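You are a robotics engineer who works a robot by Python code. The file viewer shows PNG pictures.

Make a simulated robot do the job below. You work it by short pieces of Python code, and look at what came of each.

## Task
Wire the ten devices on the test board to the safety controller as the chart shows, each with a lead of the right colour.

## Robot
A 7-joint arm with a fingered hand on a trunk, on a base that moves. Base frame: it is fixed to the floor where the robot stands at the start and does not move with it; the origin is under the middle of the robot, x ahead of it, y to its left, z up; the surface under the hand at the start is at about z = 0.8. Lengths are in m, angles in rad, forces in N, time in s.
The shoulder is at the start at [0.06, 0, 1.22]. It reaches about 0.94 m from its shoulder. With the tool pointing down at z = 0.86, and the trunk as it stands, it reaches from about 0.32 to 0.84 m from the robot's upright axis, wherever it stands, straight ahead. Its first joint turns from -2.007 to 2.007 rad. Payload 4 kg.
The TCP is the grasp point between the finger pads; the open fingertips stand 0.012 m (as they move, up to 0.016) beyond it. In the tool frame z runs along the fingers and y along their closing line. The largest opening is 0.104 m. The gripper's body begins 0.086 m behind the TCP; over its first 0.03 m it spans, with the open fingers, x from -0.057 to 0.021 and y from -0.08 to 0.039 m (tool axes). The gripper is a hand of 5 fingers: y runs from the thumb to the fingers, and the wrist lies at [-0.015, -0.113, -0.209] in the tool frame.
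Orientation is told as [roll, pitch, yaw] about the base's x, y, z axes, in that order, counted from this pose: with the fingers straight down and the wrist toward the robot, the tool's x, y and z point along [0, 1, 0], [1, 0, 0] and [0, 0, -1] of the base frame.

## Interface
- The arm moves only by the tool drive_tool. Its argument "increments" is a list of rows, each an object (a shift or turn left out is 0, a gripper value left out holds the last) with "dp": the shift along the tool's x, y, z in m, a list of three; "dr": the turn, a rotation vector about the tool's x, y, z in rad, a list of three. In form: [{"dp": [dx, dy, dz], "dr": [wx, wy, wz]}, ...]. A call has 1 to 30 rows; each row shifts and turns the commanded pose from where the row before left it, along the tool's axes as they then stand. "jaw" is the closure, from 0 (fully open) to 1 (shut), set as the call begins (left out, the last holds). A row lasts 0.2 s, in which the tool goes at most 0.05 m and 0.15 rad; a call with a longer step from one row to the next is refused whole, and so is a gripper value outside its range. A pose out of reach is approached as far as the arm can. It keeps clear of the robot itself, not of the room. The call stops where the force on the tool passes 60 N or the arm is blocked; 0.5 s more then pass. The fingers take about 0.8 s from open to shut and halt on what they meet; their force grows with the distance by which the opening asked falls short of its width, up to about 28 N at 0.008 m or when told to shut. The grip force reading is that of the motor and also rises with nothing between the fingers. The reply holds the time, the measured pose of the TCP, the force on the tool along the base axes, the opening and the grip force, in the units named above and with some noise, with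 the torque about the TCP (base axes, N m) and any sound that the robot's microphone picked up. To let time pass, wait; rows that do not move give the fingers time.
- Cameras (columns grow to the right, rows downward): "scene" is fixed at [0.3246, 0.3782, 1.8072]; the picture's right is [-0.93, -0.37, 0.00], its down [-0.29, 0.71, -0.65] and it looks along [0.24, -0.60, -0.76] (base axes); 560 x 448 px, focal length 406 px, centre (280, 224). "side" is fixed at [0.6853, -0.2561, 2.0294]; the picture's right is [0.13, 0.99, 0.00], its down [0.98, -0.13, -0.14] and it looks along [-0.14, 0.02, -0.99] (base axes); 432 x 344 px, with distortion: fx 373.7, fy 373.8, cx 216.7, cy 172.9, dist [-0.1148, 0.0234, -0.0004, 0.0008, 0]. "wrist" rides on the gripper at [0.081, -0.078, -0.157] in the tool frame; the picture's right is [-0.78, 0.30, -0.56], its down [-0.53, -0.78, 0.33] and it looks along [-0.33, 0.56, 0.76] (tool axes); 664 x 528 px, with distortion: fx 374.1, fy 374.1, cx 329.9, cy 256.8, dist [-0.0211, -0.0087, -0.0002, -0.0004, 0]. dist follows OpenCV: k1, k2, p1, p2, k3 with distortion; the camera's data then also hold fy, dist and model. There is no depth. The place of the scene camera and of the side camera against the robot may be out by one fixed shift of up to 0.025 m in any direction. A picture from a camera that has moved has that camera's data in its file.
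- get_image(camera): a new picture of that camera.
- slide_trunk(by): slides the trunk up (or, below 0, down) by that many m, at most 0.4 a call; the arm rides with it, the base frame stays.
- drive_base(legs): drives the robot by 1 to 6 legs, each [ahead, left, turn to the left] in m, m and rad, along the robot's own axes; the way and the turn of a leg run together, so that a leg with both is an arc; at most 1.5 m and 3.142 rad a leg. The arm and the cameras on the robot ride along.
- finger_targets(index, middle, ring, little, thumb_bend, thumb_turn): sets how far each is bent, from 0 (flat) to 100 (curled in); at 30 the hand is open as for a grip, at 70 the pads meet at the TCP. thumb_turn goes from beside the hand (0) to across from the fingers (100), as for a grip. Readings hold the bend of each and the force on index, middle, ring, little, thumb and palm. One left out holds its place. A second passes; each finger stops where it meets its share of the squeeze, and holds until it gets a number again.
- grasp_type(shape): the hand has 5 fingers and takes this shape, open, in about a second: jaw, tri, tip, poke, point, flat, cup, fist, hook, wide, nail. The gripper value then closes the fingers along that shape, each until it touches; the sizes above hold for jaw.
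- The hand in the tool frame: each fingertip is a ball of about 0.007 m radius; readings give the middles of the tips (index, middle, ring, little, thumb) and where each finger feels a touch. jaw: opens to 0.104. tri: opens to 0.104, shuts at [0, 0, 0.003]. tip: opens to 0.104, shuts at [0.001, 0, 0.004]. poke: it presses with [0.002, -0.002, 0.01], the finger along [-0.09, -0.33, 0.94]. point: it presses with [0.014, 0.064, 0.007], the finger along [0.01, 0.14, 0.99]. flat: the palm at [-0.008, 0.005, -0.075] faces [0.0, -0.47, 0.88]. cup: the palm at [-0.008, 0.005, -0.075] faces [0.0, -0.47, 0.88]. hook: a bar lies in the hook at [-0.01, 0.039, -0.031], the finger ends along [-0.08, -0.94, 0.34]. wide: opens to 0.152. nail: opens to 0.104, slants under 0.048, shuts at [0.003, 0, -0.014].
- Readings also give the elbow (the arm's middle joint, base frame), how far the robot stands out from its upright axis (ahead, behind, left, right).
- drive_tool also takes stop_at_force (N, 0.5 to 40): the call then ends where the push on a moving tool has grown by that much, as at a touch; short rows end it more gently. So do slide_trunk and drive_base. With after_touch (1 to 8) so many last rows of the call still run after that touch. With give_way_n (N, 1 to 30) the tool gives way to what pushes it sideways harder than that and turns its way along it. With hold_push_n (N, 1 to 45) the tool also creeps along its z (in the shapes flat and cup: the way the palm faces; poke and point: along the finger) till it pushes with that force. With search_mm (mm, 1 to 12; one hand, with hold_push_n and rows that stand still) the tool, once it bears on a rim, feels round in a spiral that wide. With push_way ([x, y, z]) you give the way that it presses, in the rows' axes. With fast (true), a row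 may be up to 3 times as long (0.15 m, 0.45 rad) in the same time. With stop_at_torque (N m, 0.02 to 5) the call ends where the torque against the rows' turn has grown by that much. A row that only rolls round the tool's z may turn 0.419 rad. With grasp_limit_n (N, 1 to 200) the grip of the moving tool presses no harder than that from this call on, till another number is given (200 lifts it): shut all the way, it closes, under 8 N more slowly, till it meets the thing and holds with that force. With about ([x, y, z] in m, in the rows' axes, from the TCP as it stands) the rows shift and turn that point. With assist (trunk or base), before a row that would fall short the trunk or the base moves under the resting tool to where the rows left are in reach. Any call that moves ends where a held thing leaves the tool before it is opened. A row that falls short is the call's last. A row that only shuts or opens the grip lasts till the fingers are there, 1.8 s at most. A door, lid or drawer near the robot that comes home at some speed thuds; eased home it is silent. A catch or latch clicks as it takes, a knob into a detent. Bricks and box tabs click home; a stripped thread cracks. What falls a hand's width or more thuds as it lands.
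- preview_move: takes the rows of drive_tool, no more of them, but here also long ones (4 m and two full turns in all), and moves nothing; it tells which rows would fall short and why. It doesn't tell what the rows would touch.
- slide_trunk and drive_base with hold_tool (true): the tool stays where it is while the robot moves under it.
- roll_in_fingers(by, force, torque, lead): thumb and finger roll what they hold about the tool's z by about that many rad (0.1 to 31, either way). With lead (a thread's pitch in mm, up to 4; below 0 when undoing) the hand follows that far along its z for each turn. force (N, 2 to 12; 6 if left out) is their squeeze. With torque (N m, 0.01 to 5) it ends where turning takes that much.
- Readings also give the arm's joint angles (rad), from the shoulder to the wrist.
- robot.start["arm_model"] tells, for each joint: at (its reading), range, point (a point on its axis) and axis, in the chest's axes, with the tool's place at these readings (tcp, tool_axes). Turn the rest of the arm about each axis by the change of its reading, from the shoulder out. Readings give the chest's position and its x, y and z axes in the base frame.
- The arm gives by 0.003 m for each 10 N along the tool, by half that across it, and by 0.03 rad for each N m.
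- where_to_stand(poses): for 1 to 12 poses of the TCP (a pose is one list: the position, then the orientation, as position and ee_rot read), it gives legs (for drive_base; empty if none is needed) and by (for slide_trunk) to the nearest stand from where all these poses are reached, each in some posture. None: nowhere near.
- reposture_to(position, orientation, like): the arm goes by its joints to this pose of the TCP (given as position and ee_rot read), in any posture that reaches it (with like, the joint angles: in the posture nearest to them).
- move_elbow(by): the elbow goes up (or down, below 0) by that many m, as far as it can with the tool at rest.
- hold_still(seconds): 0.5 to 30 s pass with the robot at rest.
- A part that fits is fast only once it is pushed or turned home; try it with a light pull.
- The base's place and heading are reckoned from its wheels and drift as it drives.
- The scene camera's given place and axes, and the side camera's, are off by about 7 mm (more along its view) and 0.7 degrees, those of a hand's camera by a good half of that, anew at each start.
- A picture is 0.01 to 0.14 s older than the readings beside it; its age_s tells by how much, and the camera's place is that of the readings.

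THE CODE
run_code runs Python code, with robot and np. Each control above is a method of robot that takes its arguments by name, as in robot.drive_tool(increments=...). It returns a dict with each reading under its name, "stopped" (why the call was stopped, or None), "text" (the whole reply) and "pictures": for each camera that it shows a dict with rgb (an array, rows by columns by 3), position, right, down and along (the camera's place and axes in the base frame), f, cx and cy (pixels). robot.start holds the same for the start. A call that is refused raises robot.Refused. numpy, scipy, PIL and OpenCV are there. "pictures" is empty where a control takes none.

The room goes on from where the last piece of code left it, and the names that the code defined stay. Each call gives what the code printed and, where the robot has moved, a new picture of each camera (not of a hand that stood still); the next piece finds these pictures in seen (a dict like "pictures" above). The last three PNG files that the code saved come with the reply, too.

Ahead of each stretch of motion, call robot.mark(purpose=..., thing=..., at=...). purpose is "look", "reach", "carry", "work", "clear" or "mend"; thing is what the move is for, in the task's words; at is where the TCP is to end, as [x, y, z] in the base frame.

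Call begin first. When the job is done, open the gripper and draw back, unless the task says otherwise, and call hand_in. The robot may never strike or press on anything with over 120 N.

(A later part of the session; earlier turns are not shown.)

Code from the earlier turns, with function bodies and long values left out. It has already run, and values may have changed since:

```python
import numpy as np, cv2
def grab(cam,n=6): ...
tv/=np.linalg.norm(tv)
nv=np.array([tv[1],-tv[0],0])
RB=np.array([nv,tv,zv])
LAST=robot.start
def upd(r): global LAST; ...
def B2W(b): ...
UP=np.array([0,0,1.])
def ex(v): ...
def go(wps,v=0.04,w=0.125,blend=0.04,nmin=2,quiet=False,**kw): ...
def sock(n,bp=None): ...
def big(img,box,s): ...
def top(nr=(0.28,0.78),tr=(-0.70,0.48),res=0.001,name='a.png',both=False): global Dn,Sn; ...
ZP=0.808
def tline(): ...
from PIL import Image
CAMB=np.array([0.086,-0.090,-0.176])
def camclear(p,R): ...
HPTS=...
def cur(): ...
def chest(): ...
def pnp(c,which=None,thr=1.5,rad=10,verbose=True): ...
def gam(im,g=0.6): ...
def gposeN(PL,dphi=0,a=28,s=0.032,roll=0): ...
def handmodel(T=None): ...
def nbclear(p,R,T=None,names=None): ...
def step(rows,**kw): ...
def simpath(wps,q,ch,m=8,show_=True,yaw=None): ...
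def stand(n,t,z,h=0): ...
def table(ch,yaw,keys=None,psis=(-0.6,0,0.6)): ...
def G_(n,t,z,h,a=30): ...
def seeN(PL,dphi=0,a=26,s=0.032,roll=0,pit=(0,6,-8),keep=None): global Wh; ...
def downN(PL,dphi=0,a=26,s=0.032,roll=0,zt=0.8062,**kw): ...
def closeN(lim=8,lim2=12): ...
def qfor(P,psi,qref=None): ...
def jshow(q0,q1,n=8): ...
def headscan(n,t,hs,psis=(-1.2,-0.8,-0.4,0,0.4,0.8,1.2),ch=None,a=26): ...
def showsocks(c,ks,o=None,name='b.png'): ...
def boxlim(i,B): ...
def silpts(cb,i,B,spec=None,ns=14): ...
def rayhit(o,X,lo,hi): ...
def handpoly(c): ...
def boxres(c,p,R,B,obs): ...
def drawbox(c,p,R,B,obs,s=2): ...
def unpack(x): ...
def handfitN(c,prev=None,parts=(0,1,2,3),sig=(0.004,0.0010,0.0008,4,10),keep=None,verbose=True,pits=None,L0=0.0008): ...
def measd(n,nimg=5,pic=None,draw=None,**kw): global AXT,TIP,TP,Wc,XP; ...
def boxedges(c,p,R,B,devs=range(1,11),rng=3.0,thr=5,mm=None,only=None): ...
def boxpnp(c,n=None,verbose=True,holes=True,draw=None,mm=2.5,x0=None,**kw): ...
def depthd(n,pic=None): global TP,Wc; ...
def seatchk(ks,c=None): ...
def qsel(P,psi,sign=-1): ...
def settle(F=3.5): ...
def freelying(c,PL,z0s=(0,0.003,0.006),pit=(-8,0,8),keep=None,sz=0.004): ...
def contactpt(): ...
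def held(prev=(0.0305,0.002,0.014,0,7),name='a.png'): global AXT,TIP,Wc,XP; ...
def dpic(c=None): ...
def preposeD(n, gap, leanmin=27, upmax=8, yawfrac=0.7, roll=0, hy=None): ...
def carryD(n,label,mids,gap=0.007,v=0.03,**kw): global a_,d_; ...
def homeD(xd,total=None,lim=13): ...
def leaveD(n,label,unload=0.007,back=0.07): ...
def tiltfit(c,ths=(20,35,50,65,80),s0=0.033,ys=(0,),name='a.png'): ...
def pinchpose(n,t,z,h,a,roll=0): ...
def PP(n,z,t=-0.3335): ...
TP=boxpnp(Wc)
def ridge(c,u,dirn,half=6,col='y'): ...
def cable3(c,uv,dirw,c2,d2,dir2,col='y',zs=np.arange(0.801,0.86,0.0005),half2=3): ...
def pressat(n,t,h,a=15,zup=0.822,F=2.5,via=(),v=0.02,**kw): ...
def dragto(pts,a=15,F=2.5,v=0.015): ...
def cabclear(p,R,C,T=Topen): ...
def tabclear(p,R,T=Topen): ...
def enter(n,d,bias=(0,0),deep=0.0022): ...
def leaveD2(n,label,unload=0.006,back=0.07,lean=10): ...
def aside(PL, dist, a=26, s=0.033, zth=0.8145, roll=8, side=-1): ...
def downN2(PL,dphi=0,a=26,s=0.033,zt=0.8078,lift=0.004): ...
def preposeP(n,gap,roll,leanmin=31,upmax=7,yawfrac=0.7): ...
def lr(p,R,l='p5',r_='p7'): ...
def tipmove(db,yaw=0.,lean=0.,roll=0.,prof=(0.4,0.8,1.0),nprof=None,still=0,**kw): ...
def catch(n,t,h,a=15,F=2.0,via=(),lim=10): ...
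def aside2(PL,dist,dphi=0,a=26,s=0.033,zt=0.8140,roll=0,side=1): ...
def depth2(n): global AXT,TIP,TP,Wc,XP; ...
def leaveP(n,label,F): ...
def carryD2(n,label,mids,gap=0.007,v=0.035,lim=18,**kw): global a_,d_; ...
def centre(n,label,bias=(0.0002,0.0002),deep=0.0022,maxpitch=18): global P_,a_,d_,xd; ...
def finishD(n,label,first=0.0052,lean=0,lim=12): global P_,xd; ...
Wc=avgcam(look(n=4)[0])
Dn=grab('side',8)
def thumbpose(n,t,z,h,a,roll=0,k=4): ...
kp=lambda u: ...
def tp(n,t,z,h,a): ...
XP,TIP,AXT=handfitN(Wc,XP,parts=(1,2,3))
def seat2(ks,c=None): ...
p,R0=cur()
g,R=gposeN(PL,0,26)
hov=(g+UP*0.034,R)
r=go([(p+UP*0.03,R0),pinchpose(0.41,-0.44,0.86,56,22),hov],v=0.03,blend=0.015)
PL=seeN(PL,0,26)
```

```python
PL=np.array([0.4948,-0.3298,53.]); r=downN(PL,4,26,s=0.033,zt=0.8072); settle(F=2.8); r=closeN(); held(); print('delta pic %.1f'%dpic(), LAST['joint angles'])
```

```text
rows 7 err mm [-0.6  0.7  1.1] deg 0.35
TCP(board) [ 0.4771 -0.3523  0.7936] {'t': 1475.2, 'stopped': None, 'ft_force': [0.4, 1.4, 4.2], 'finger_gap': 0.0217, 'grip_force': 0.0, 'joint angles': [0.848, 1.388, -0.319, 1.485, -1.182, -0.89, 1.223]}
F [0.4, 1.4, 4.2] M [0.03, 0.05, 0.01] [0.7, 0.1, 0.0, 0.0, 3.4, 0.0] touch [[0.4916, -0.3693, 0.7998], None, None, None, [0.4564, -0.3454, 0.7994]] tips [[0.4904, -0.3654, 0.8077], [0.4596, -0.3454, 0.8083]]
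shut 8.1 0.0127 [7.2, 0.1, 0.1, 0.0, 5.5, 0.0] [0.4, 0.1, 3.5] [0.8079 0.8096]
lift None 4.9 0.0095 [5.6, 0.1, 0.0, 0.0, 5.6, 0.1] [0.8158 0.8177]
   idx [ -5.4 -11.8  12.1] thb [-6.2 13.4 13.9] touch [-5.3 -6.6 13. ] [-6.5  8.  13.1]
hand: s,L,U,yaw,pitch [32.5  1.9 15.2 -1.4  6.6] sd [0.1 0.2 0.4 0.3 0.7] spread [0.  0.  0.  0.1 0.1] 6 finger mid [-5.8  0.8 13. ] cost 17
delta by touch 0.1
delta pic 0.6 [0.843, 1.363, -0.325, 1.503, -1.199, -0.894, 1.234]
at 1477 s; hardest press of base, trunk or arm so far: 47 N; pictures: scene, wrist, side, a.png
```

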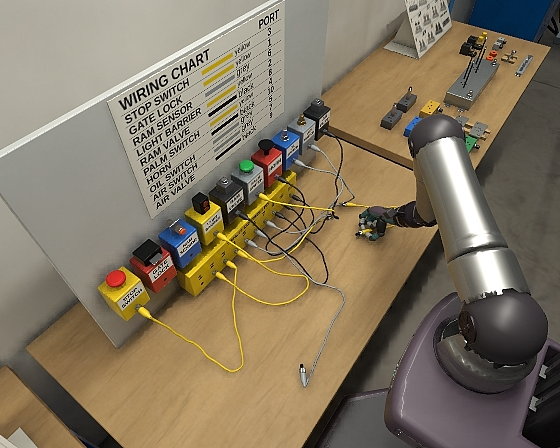

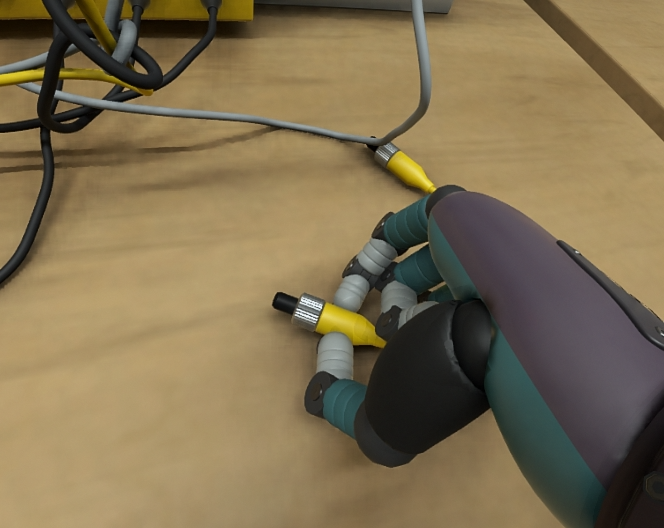

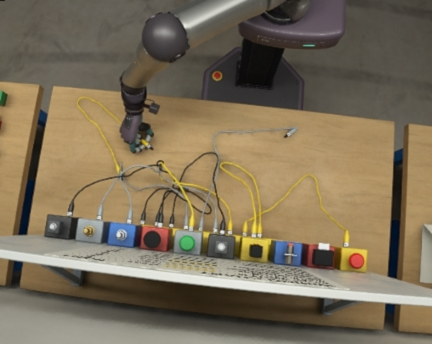

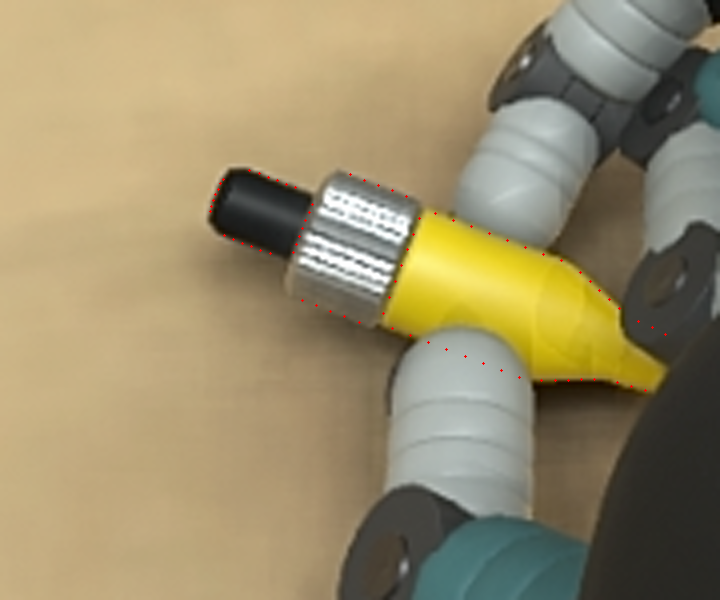

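```python
pp,Rp=preposeP('p1',0.007,-12,leanmin=31,upmax=13,yawfrac=0.6); print('cam',camclear(pp,Rp),(RB@(pp+Rp@CAMB)).round(3),nbclear(pp,Rp),nbclear(pp+nv*0.019+UP*0.003,Rp))
mids=[pinchpose(0.45,-0.33,0.85,66,25),pinchpose(0.405,-0.20,0.885,95,25),pinchpose(0.41,0.02,0.89,105,25),pinchpose(0.385,0.19,0.89,105,25),pinchpose(0.36,0.29,0.885,105,25)]
mids2=[pinchpose(0.44,0.20,0.89,65,26),pinchpose(0.55,0.11,0.885,20,28,-5),(pp-0.06*nv+UP*0.014+tv*0.005,Rp)]
q=simpath(mids+mids2+[(pp,Rp)],np.array(LAST['joint angles']),chest()[0])
```

```text
cam 0.03317511469978897 [0.687 0.212 1.001] (6.4, 'index') (5.3, 'index')
0 [ 0.452 -0.327  0.836] [ 0.83  1.27 -0.37  1.62 -1.31 -0.98  1.16] margin 1.02 step 0.02 E [ 0.35 -0.23  1.34] W [ 0.31 -0.37  1.02] arm/board 0.362 hand 0.026 chest 0.184
1 [ 0.405 -0.196  0.871] [ 0.71  1.15 -0.4   1.88 -1.57 -1.12  0.86] margin 0.77 step 0.04 E [ 0.36 -0.19  1.38] W [ 0.3  -0.31  1.05] arm/board 0.377 hand 0.059 chest 0.100
2 [0.41  0.024 0.876] [ 0.38  1.08 -0.13  2.27 -1.11 -0.95  0.48] margin 0.38 step 0.08 E [ 0.41 -0.1   1.4 ] W [ 0.33 -0.1   1.06] arm/board 0.339 hand 0.090 chest 0.071
3 [0.385 0.194 0.876] [-0.04  1.14  0.18  2.39 -0.36 -1.02  0.25] margin 0.26 step 0.10 E [0.44 0.03 1.38] W [0.3  0.07 1.06] arm/board 0.308 hand 0.095 chest 0.054
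4 [0.36  0.294 0.871] [-0.32  1.18  0.37  2.31  0.05 -1.05  0.19] margin 0.27 step 0.06 E [0.43 0.12 1.37] W [0.28 0.17 1.05] arm/board 0.308 hand 0.090 chest 0.033
5 [0.442 0.203 0.876] [-0.18  1.18  0.42  2.3   0.49 -1.2   0.39] margin 0.32 step 0.06 E [0.44 0.07 1.37] W [0.3  0.16 1.06] arm/board 0.307 hand 0.090 chest 0.031
6 [0.555 0.11  0.872] [-0.09  1.22  0.48  1.96  1.1  -1.25  0.41] margin 0.38 step 0.08 E [0.45 0.05 1.35] W [0.41 0.19 1.04] arm/board 0.279 hand 0.089 chest 0.058
7 [0.646 0.088 0.843] [-0.14  1.41  0.46  1.47  1.36 -1.37  0.23] margin 0.64 step 0.07 E [0.46 0.07 1.29] W [0.52 0.23 0.99] arm/board 0.172 hand 0.060 chest 0.179
8 [0.706 0.083 0.829] [-0.14  1.5   0.45  1.23  1.36 -1.31  0.07] margin 0.64 step 0.03 E [0.46 0.07 1.26] W [0.58 0.23 0.97] arm/board 0.112 hand 0.039 chest 0.240
at 1477 s; hardest press of base, trunk or arm so far: 47 N; pictures: none, as the robot has not moved
```

```python
robot.mark(purpose='carry',thing='yellow lead plug to port 1',at=[float(x) for x in pp])
mids=[pinchpose(0.45,-0.33,0.85,66,25),pinchpose(0.40,-0.20,0.885,95,25),pinchpose(0.405,0.02,0.89,108,25),pinchpose(0.39,0.19,0.885,110,25),pinchpose(0.375,0.27,0.88,110,25)]
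r=go(mids,v=0.028,blend=0.04,jaw=1.0,grasp_limit_n=17); tline(); held(XP); print('delta pic %.1f'%dpic(),r['finger forces'])
top(nr=(0.28,0.78),tr=(-0.55,0.36),res=0.0007,name='b.png')
```

```text
rows 26 err mm [ 1.5 -0.3  0.1] deg 0.31
TCP(board) [0.3759 0.2737 0.8664] {'t': 1483.2, 'stopped': None, 'ft_force': [-0.6, -0.2, -0.3], 'finger_gap': 0.0088, 'grip_force': 7.8, 'joint angles': [-0.234, 1.161, 0.286, 2.3, -0.162, -0.969, 0.204]}
   idx [ -5.2 -10.7  13.1] thb [-6.2 13.4 13.9] touch [-5.  -6.8 13.8] [-5.2  7.3 13.9]
hand: s,L,U,yaw,pitch [32.8  1.9 14.8 -2.3  9.7] sd [0.1 0.2 0.4 0.3 0.7] spread [0.  0.  0.  0.2 0.3] 6 finger mid [-5.7  1.4 13.5] cost 16
delta by touch 0.9
delta pic 0.5 [7.3, 0.0, 0.1, 0.0, 7.3, 0.0]
at 1483 s; hardest press of base, trunk or arm so far: 47 N; pictures: scene, wrist, side, a.png, b.png
```

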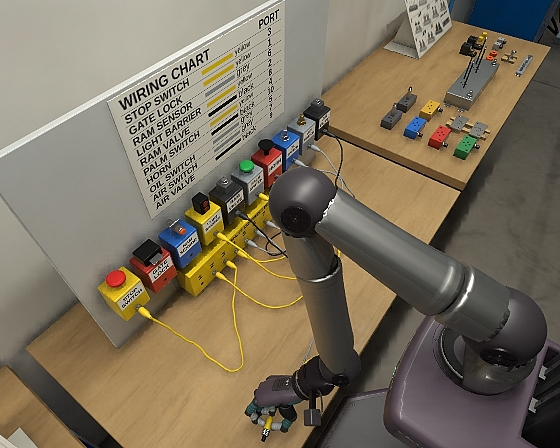

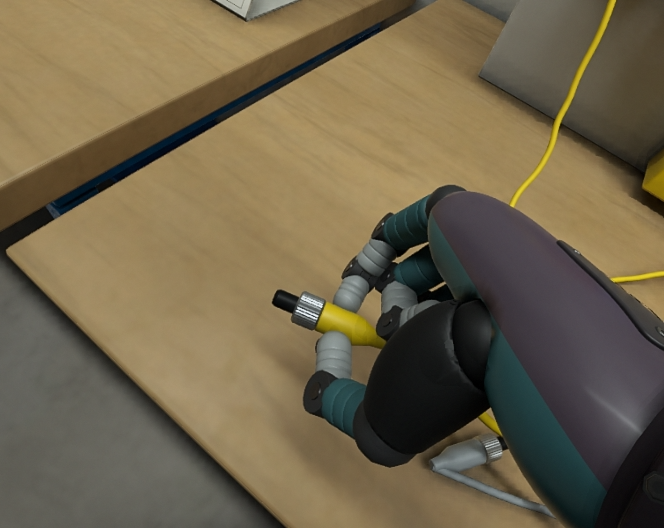

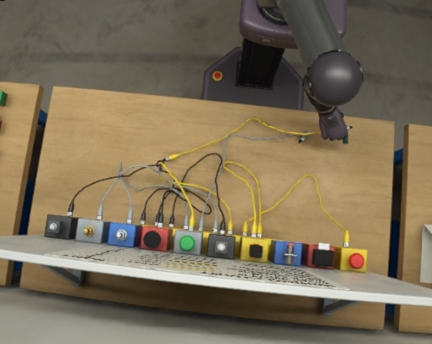

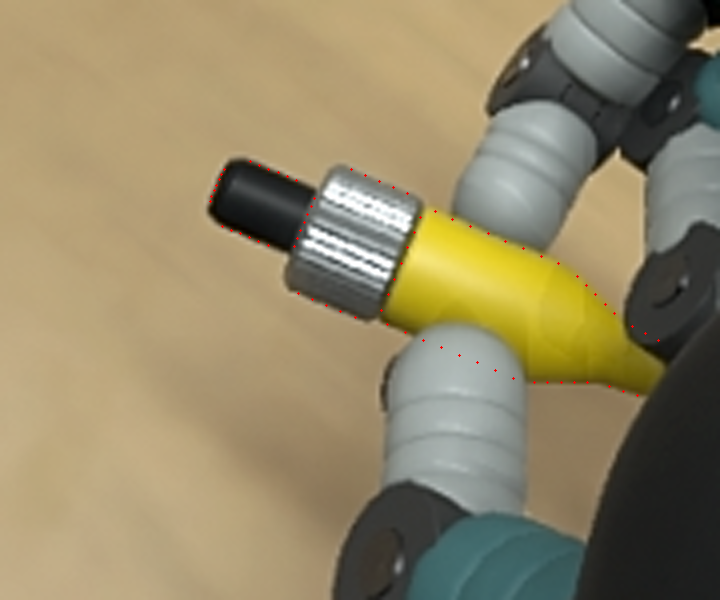

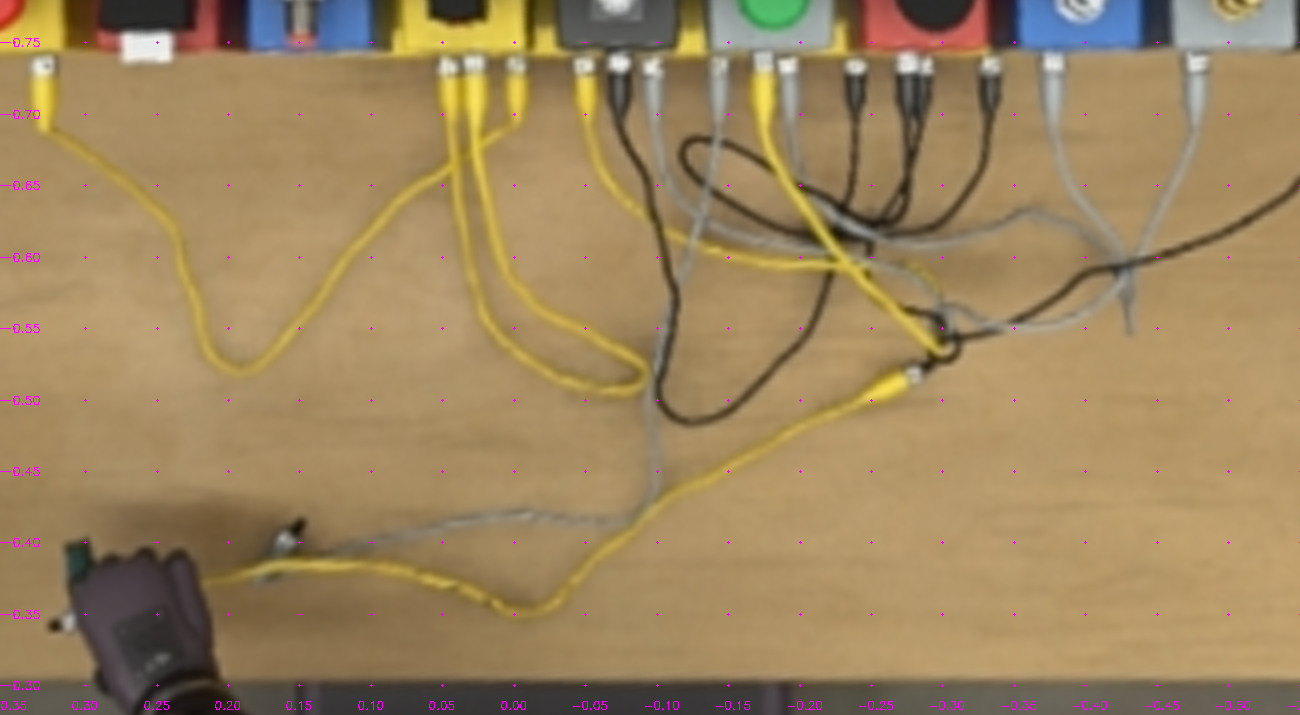

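```python
pp,Rp=preposeP('p1',0.007,-12,leanmin=31,upmax=13,yawfrac=0.6)
mids2=[pinchpose(0.41,0.22,0.915,88,25),pinchpose(0.475,0.15,0.925,55,26),pinchpose(0.56,0.105,0.90,18,28,-5),(pp-0.06*nv+UP*0.014+tv*0.005,Rp)]
q=simpath(mids2,np.array(LAST['joint angles']),chest()[0])
r=go(mids2,v=0.025,blend=0.03,jaw=1.0,grasp_limit_n=17); tline(); d_,a_=measd('p1',nimg=4); print('delta pic %.1f'%dpic(),r['finger forces'])
```

```text
0 [0.411 0.224 0.901] [-0.17  1.06  0.32  2.4   0.12 -1.05  0.31] margin 0.25 step 0.04 E [0.42 0.07 1.41] W [0.29 0.13 1.08] arm/board 0.314 hand 0.091 chest 0.047
1 [0.478 0.152 0.911] [-0.1   1.01  0.36  2.34  0.56 -1.06  0.44] margin 0.25 step 0.06 E [0.41 0.05 1.42] W [0.33 0.13 1.09] arm/board 0.326 hand 0.120 chest 0.049
2 [0.565 0.104 0.886] [-0.14  1.14  0.4   1.96  1.19 -1.16  0.41] margin 0.35 step 0.08 E [0.43 0.07 1.38] W [0.42 0.19 1.05] arm/board 0.274 hand 0.104 chest 0.086
3 [0.646 0.088 0.841] [-0.2   1.38  0.37  1.48  1.42 -1.29  0.25] margin 0.72 step 0.07 E [0.46 0.09 1.3 ] W [0.52 0.23 0.99] arm/board 0.174 hand 0.058 chest 0.186
rows 19 err mm [-2.   2.6 -1.9] deg 0.28
TCP(board) [0.6435 0.0908 0.8393] {'t': 1487.5, 'stopped': None, 'ft_force': [0.0, -0.2, -0.1], 'finger_gap': 0.0088, 'grip_force': 7.3, 'joint angles': [-0.213, 1.379, 0.363, 1.48, 1.436, -1.29, 0.255]}
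   idx [ -5.2 -10.7  13.1] thb [-6.2 13.4 13.9] touch [-5.1 -6.8 13.2] [-5.9  8.1 13.8]
hand: s,L,U,yaw,pitch [33.1  1.8 14.9 -0.8 10.4] sd [0.1 0.2 0.4 0.3 0.7] spread [0.  0.2 0.4 1.1 2.3] 2 finger mid [-5.7  1.4 13.5] cost 24
pnp ['p1'] shift mm [-0.6 -1.3  0.5] mrad [ 0.  -0.3 -0.7] max res 0.1
socket - tip [ 68.5  -6.9 -13.8] yaw/pitch [2.3 8.2] hand yaw 1.3 lean 30.1 cam 0.096
delta pic 0.8 [6.9, 0.1, 0.1, 0.0, 6.9, 0.1]
at 1488 s; hardest press of base, trunk or arm so far: 47 N; pictures: scene, wrist, side, a.png
```

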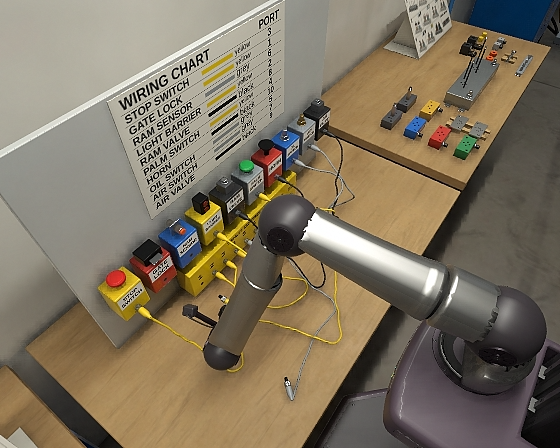

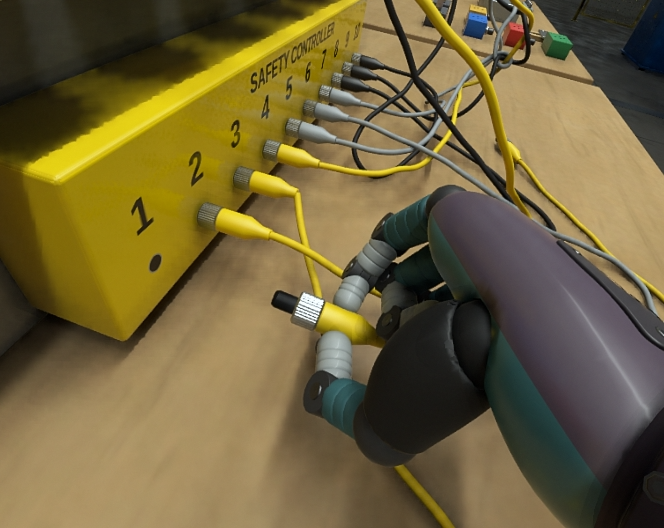

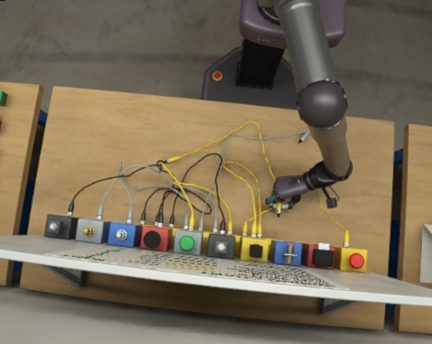

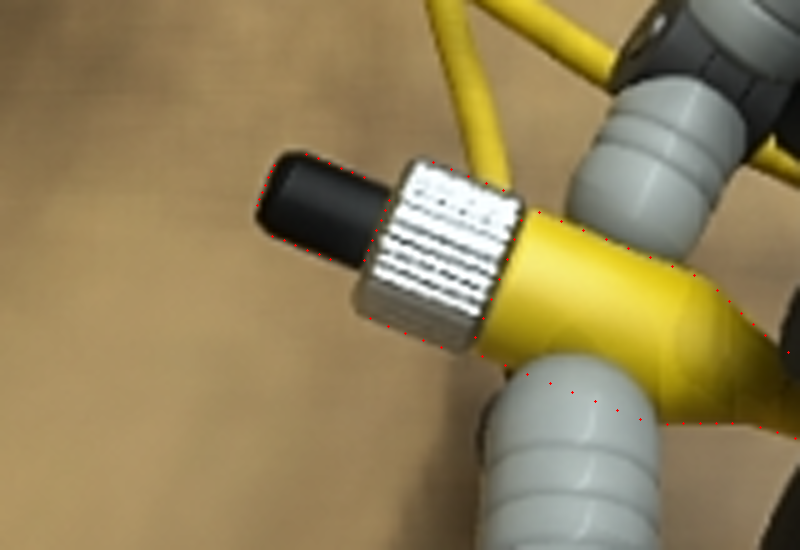

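```python
pp,Rp=preposeP('p1',0.006,-13,leanmin=29,upmax=13,yawfrac=0.6); Rp=ex(UP*np.radians(-2))@Rp; pp=sock('p1')-0.006*nv-Rp@TIP+B2W([0.0008,0.001,-0.0005])
print('cam',camclear(pp,Rp),nbclear(pp,Rp),nbclear(pp+nv*0.019+UP*0.003,Rp))
r=go([(pp-0.025*nv+UP*0.010+tv*0.002,Rp),(pp-0.008*nv+UP*0.003,Rp),(pp,Rp)],v=0.012,blend=0.008); d_,a_=measd('p1',nimg=5); print('delta pic %.1f'%dpic(),r['finger forces'])
```

```text
cam 0.02049132247010001 (8.6, 'index') (7.5, 'index')
rows 8 err mm [ 0.7 -0.9  1.6] deg 0.21
TCP(board) [0.7068 0.0837 0.8289] {'t': 1490.0, 'stopped': None, 'ft_force': [-1.0, 0.1, 0.7], 'finger_gap': 0.0088, 'grip_force': 7.8, 'joint angles': [-0.197, 1.48, 0.37, 1.182, 1.508, -1.29, 0.024]}
hand: s,L,U,yaw,pitch [33.1  1.4 14.1 -0.7  9.6] sd [0.1 0.2 0.3 0.3 0.7] spread [0.  0.  0.  0.4 0.8] 5 finger mid [-5.7  1.4 13.5] cost 24
pnp ['p1'] shift mm [-1.4 -0.1 -0.3] mrad [-0.  -0.1  0. ] max res 0.1
socket - tip [ 5.8  1.2 -0.3] yaw/pitch [-0.9  5.8] hand yaw -1.5 lean 28.3 cam 0.022
delta pic 0.5 [7.0, 0.1, 0.0, 0.0, 6.9, 0.0]
at 1490 s; hardest press of base, trunk or arm so far: 47 N; pictures: scene, wrist, side, a.png
```

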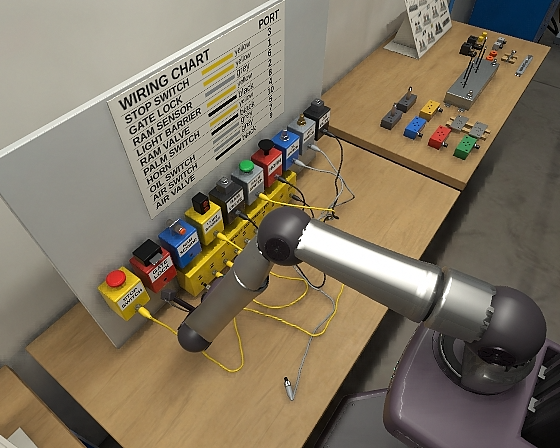

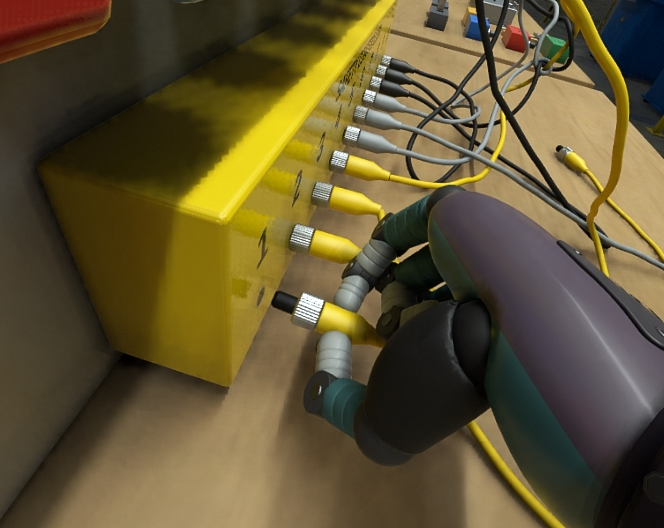

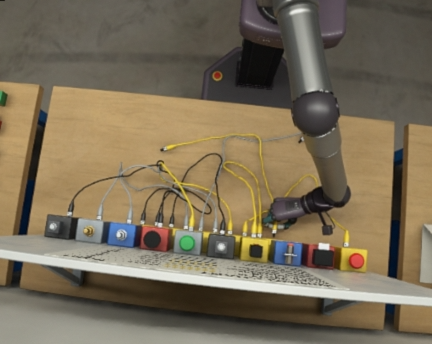

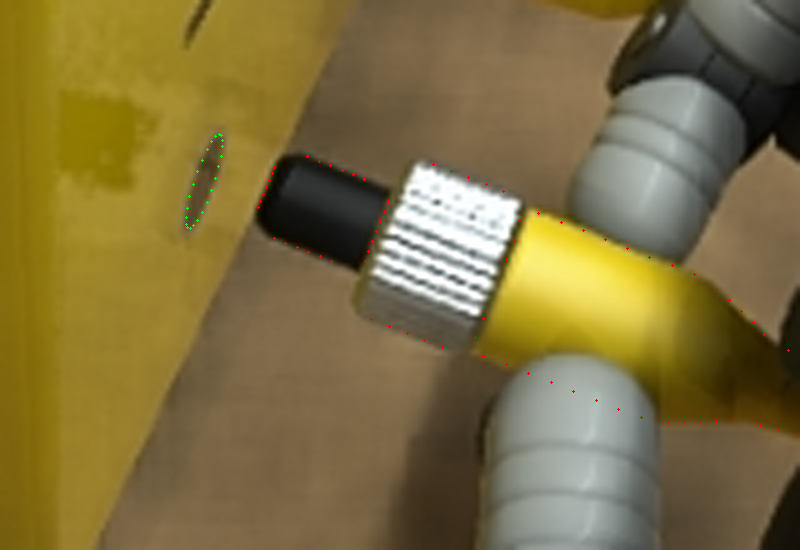

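```python
SH=TP[0]-Wc['ap']; pnp0=pnp
def pnp(c,names,**kw):
    try:
        out=pnp0(c,names,**kw)
        if len(out[2])>0: return out
    except Exception as e: pass
    return c['ap']+SH,c['aR'],{}
robot.mark(purpose='work',thing='yellow lead plug in port 1',at=[float(x) for x in cur()[0]+nv*0.017])
r=step([[0.002,0.0012,-0.0002],[0.0026,0.0004,0],[0.002,0,0],[0.0018,0,0]])
xd,P_=depth2('p1'); Image.fromarray(big(gam(Wc['rgb']),(240,270,330,340),10)).save('b.png')
```

```text
adv [8.  1.9 0.7] F [-2.7  0.9 -0.4] grip 8.0 None HEARD None
   idx [ -5.2 -10.7  13.1] thb [-6.2 13.4 13.9] touch [-4.6 -7.  13.5] [-6.4  7.7 13.9]
no socket seen
   axis at pinch-socket [-30.8   1.4  -3.2] depth by s 2.1 | depth,yaw,pitch,t,z [ 1.2  0.6  6.4  0.7 -0.9] cost 8
at 1491 s; hardest press of base, trunk or arm so far: 47 N; pictures: scene, wrist, side, a.png, b.png
```

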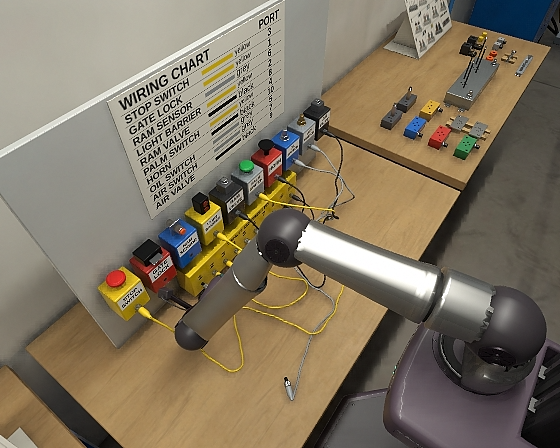

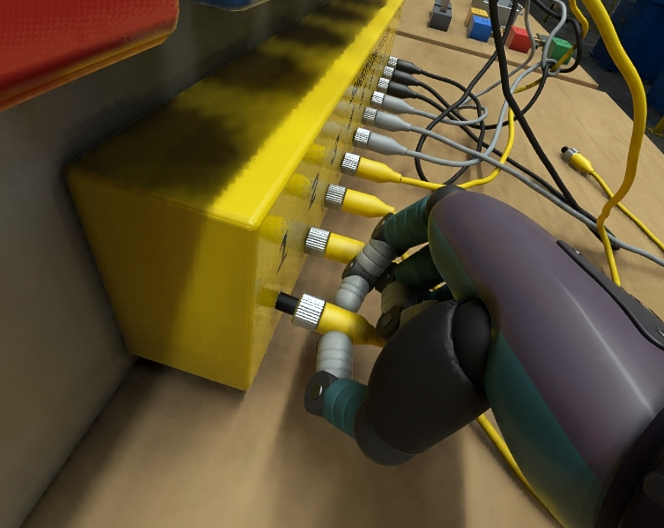

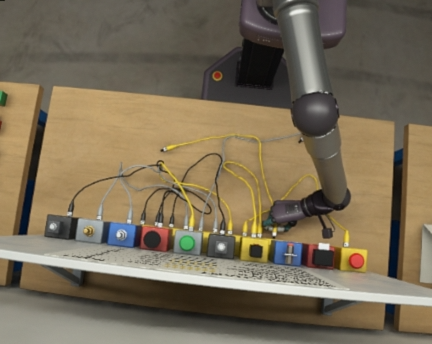

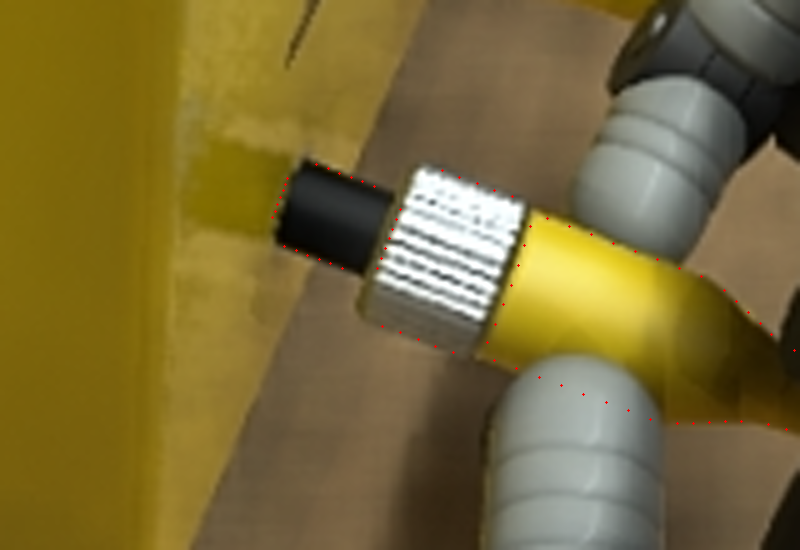

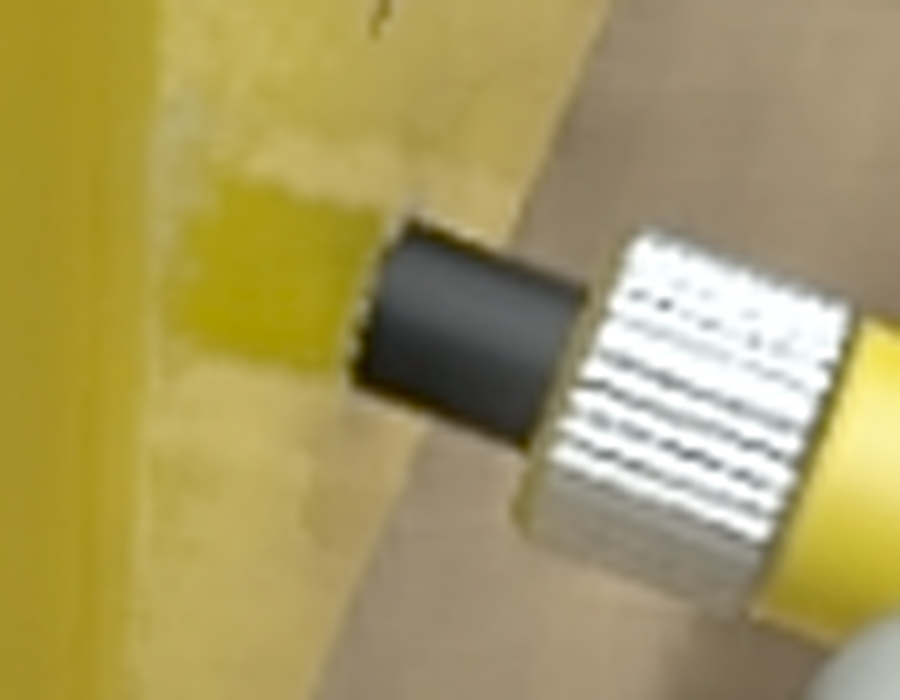

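```python
SH=SH+B2W([0,-0.0007,0.0006]); P_=np.array([-0.0308,0.0005,-0.0029]); r=finishD('p1','yellow lead plug in port 1',lean=3,lim=14)
```

```text
pinch adv [ 4.1 -2.6  1.7] F [-5.5 -0.4 -0.7] grip 14.2 None HEARD None cam 0.018 (6.5, 'index')
   idx [ -5.2 -10.7  13.1] thb [-6.6 13.5 14.7] touch [-3.9 -6.8 13.5] [-6.2  7.4 13.7]
no socket seen
   axis at pinch-socket [-26.7  -1.3  -1.2] depth by s 6.4 | depth,yaw,pitch,t,z [ 4.7  4.3  4.8 -0.4  0. ] cost 35
push 11.0 mm, t 1.0 z 1.0
adv [7.3 0.4 0.4] F [-12.8  -0.6   0. ] grip 13.6 None HEARD snap
   idx [ -5.2 -10.7  13.1] thb [-6.6 13.5 14.7] touch [-3.6 -6.4 13.5] [-6.1  7.4 13.4]
[14.0, 0.0, 0.0, 0.1, 13.7, 0.0]
adv [-0.6  1.1  0.2] F [-2.4 -0.5 -0.7] grip 14.2 None HEARD None
   idx [ -5.2 -10.7  13.1] thb [-5.8 13.1 14.5] touch [-2.9 -7.1 12.5] [-5.7  8.1 14.2]
adv [ 0.5  0.8 14.5] F [-0.3 -0.3  0.6] grip 0.1 None HEARD None
[0.0, 0.1, 0.0, 0.0, 0.0, 0.0]
rows 5 err mm [-2.6 -1.5  0.5] deg 0.25
TCP(board) [0.6691 0.0988 0.8922] {'t': 1498.1, 'stopped': None, 'ft_force': [0.6, -0.4, 0.2], 'finger_gap': 0.0209, 'grip_force': 0.0, 'joint angles': [-0.211, 1.297, 0.396, 1.442, 1.508, -1.349, 0.161]}
pnp ['d3'] shift mm [-1.  -0.7  0. ] mrad [ 0.4 -0.5 -0.3] max res 0.1
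p1 depth,yaw,pitch,t,z [10.9  0.8  0.8 -0.4  0.2] cost -1
at 1498 s; hardest press of base, trunk or arm so far: 47 N; pictures: scene, wrist, side, a.png, b.png
```

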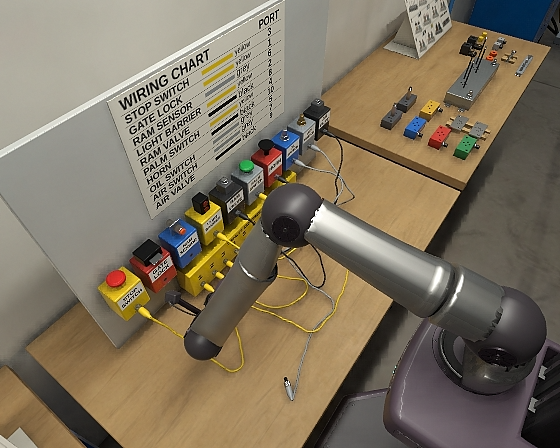

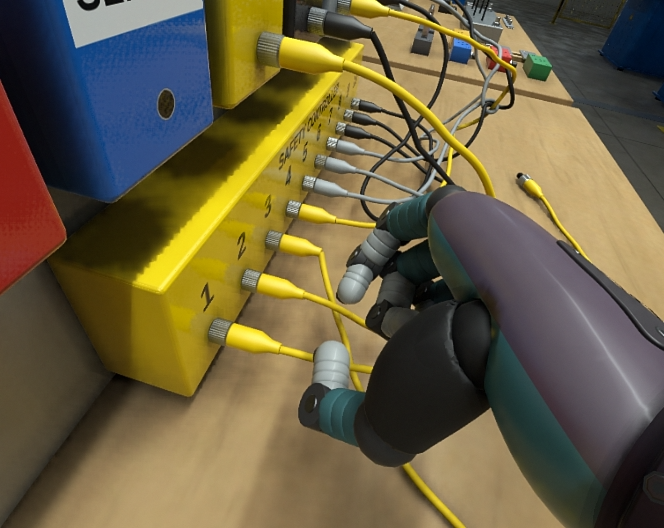

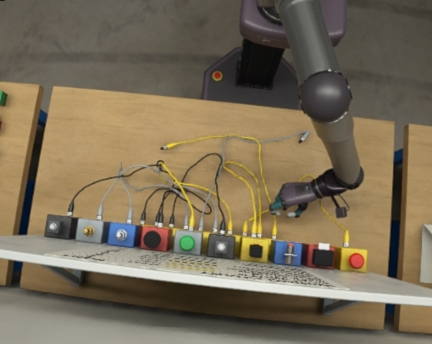

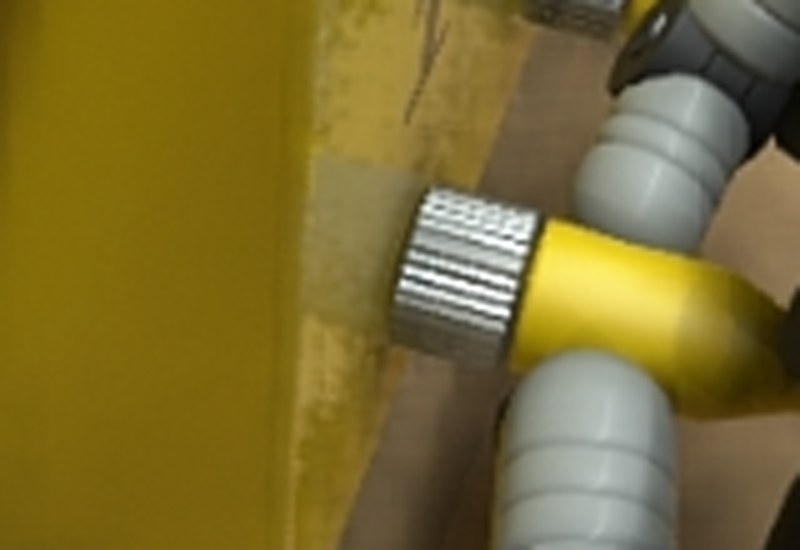

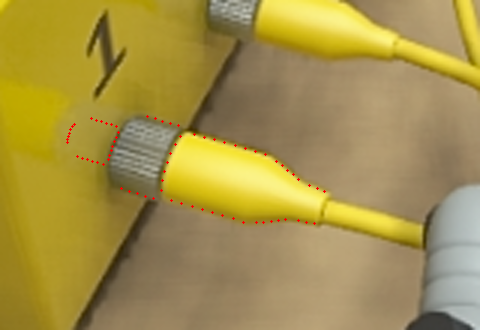

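```python
pnp=pnp0
top(nr=(0.28,0.78),tr=(-0.45,0.36),res=0.0006,name='a.png')
Sn=grab('scene',8); Image.fromarray(big(gam(Sn['rgb'],0.9),(230,250,370,410),7)).save('b.png')
```

```text
at 1498 s; hardest press of base, trunk or arm so far: 47 N; pictures: a.png, b.png
```

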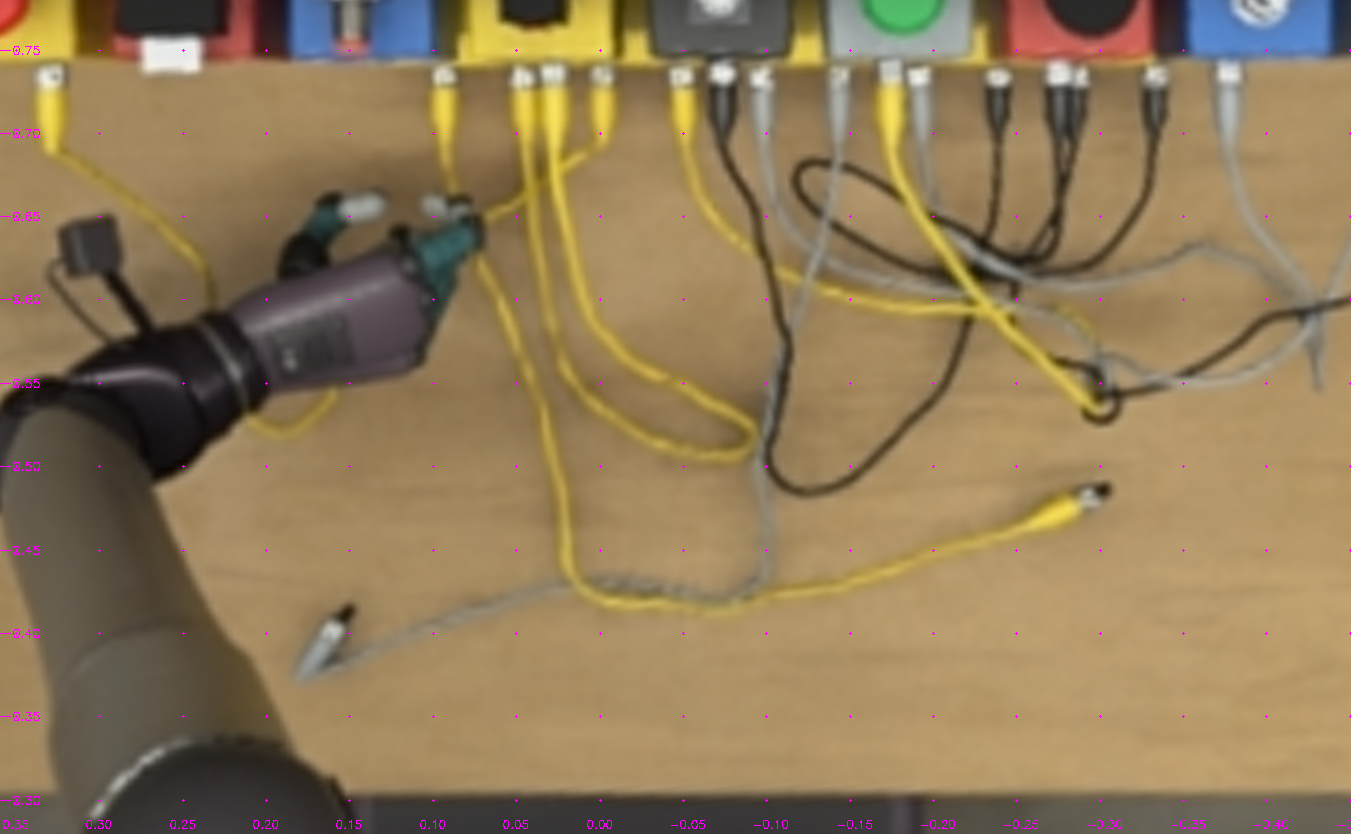

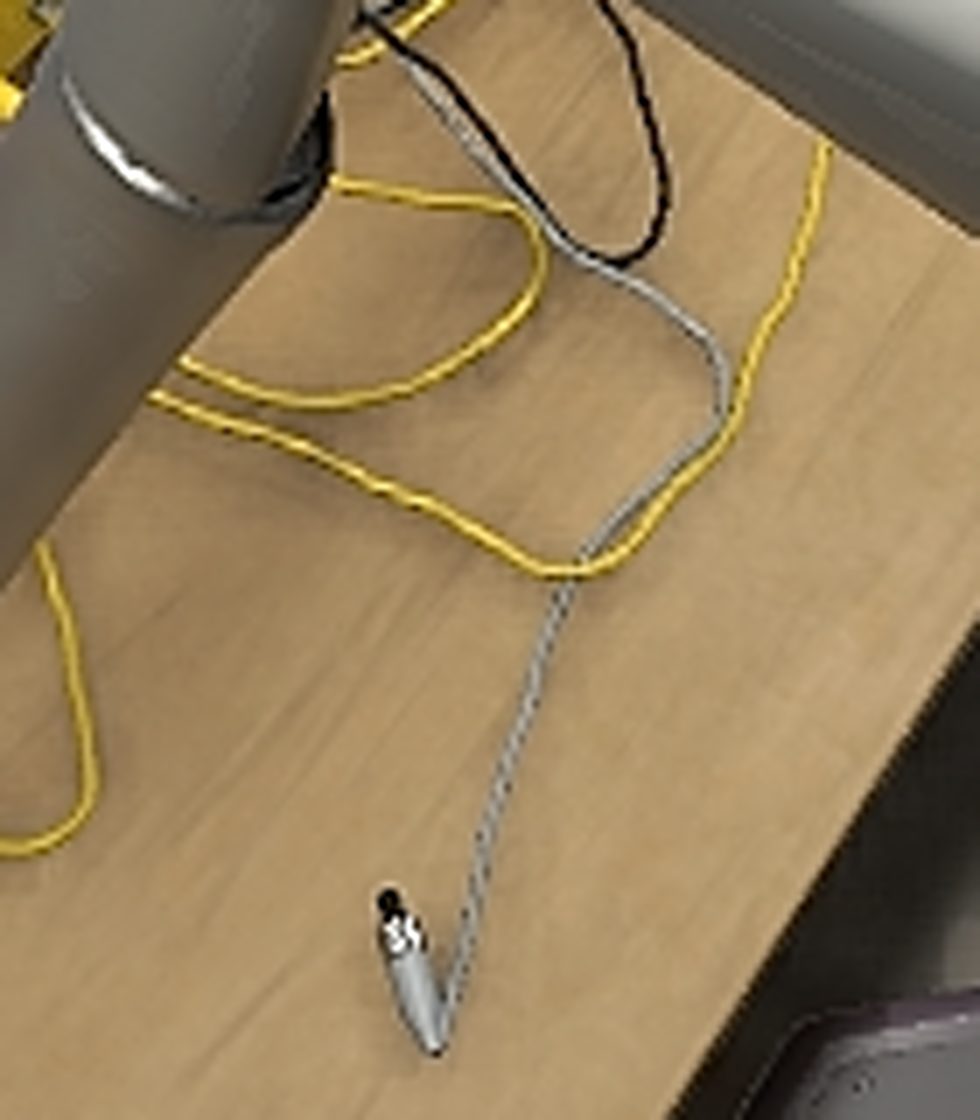

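```python
def tri_o(a,b):
    o1=RB@Dn['position']; o2=RB@Sn['position']; v1=np.array([*a,ZP])-o1; v2=np.array([*b,ZP])-o2
    s=np.linalg.lstsq(np.array([v1,-v2]).T,o2-o1,rcond=None)[0]; return ((o1+s[0]*v1+o2+s[1]*v2)/2).round(3),np.linalg.norm(o1+s[0]*v1-o2-s[1]*v2).round(3)
K1=tri_o((0.528,-0.302),(0.575,-0.362)); K2=tri_o((0.535,-0.298),(0.603,-0.381)); K3=tri_o((0.56,-0.30),(0.60,-0.352)); print(K1,K2,K3)
PL=np.array([0.487,-0.306,-67.])
for dphi in (0,8,15):
    for dz in (0,0.034):
        g,R=gposeN(PL,dphi,26); g=g+UP*dz; m=handmodel(); X=(g+m[0]@R.T)@RB.T; Y=np.array([RB@(g+R@x) for x,_,_ in HPTS]); rr=np.array([x for _,x,_ in HPTS])
        ks=np.array([K1[0],K2[0],K3[0]]+[K2[0]+(np.array([0.685,-0.16,0.988])-K2[0])*s for s in (0.15,0.3,0.5)])
        d=np.linalg.norm(X[:,None]-ks,axis=2)-np.array(m[1])[:,None]; d2=np.linalg.norm(Y[:,None]-ks,axis=2)-rr[:,None]; print(dphi,dz,'%.3f'%d.min(),m[2][np.argmin(d.min(1))],'%.3f'%d2.min(),HPTS[np.argmin(d2.min(1))][2])
g,R=gposeN(PL,8,26); hov=(g+UP*0.034,R)
wps=[pinchpose(0.53,0.09,0.94,-8,28,-5),pinchpose(0.42,-0.05,0.94,-30,26),pinchpose(0.42,-0.21,0.895,-52,26),hov]
q=simpath(wps+[(g,R)],np.array(LAST['joint angles']),chest()[0])
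```

```text
(array([ 0.543, -0.286,  0.902]), np.float64(0.002)) (array([ 0.555, -0.276,  0.935]), np.float64(0.001)) (array([ 0.57 , -0.286,  0.889]), np.float64(0.002))
0 0 0.023 cam 0.035 cam
0 0.034 0.047 thenar 0.044 thumb
8 0 0.028 cam 0.041 cam
8 0.034 0.054 thenar 0.049 thumb
15 0 0.035 cam 0.047 cam
15 0.034 0.059 thenar 0.053 thumb
0 [0.534 0.088 0.926] [-0.13  1.08  0.52  1.89  1.65 -1.33  0.44] margin 0.66 step 0.06 E [0.43 0.06 1.4 ] W [0.44 0.23 1.09] arm/board 0.160 hand 0.068 chest 0.195
1 [ 0.423 -0.052  0.926] [ 0.16  0.96  0.46  2.23  1.66 -1.14  0.73] margin 0.42 step 0.05 E [ 0.4  -0.03  1.43] W [0.39 0.1  1.11] arm/board 0.260 hand 0.143 chest 0.127
2 [ 0.422 -0.213  0.881] [ 0.48  1.07  0.25  2.    1.65 -0.99  0.59] margin 0.43 step 0.04 E [ 0.39 -0.12  1.4 ] W [ 0.45 -0.06  1.06] arm/board 0.248 hand 0.098 chest 0.131
3 [ 0.476 -0.281  0.828] [ 0.56  1.26  0.23  1.63  1.76 -1.02  0.38] margin 0.69 step 0.05 E [ 0.4  -0.16  1.34] W [ 0.52 -0.13  1.01] arm/board 0.176 hand 0.045 chest 0.181
4 [ 0.476 -0.281  0.794] [ 0.54  1.36  0.21  1.56  1.73 -1.    0.41] margin 0.99 step 0.01 E [ 0.41 -0.16  1.31] W [ 0.52 -0.13  0.98] arm/board 0.176 hand 0.011 chest 0.209
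at 1498 s; hardest press of base, trunk or arm so far: 47 N; pictures: none, as the robot has not moved
```

```python
robot.mark(purpose='reach',thing='yellow lead from port 1',at=[float(x) for x in g])
r=go(wps,v=0.042,blend=0.04,jaw=0.80,grasp_limit_n=8); PL=seeN(PL,6,26)
```

```text
rows 16 err mm [-3.2  1.2 -2.6] deg 0.34
TCP(board) [ 0.4728 -0.2798  0.8255] {'t': 1502.6, 'stopped': None, 'ft_force': [0.1, -0.1, -0.1], 'finger_gap': 0.0209, 'grip_force': 0.1, 'joint angles': [0.553, 1.264, 0.229, 1.634, 1.756, -1.014, 0.384]}
lying [ 4.889e-01 -3.050e-01 -6.437e+01  3.741e-01  4.000e-04] cost 36
shift [1.9 1.  2.6]
at 1503 s; hardest press of base, trunk or arm so far: 47 N; pictures: scene, wrist, side, a.png
```

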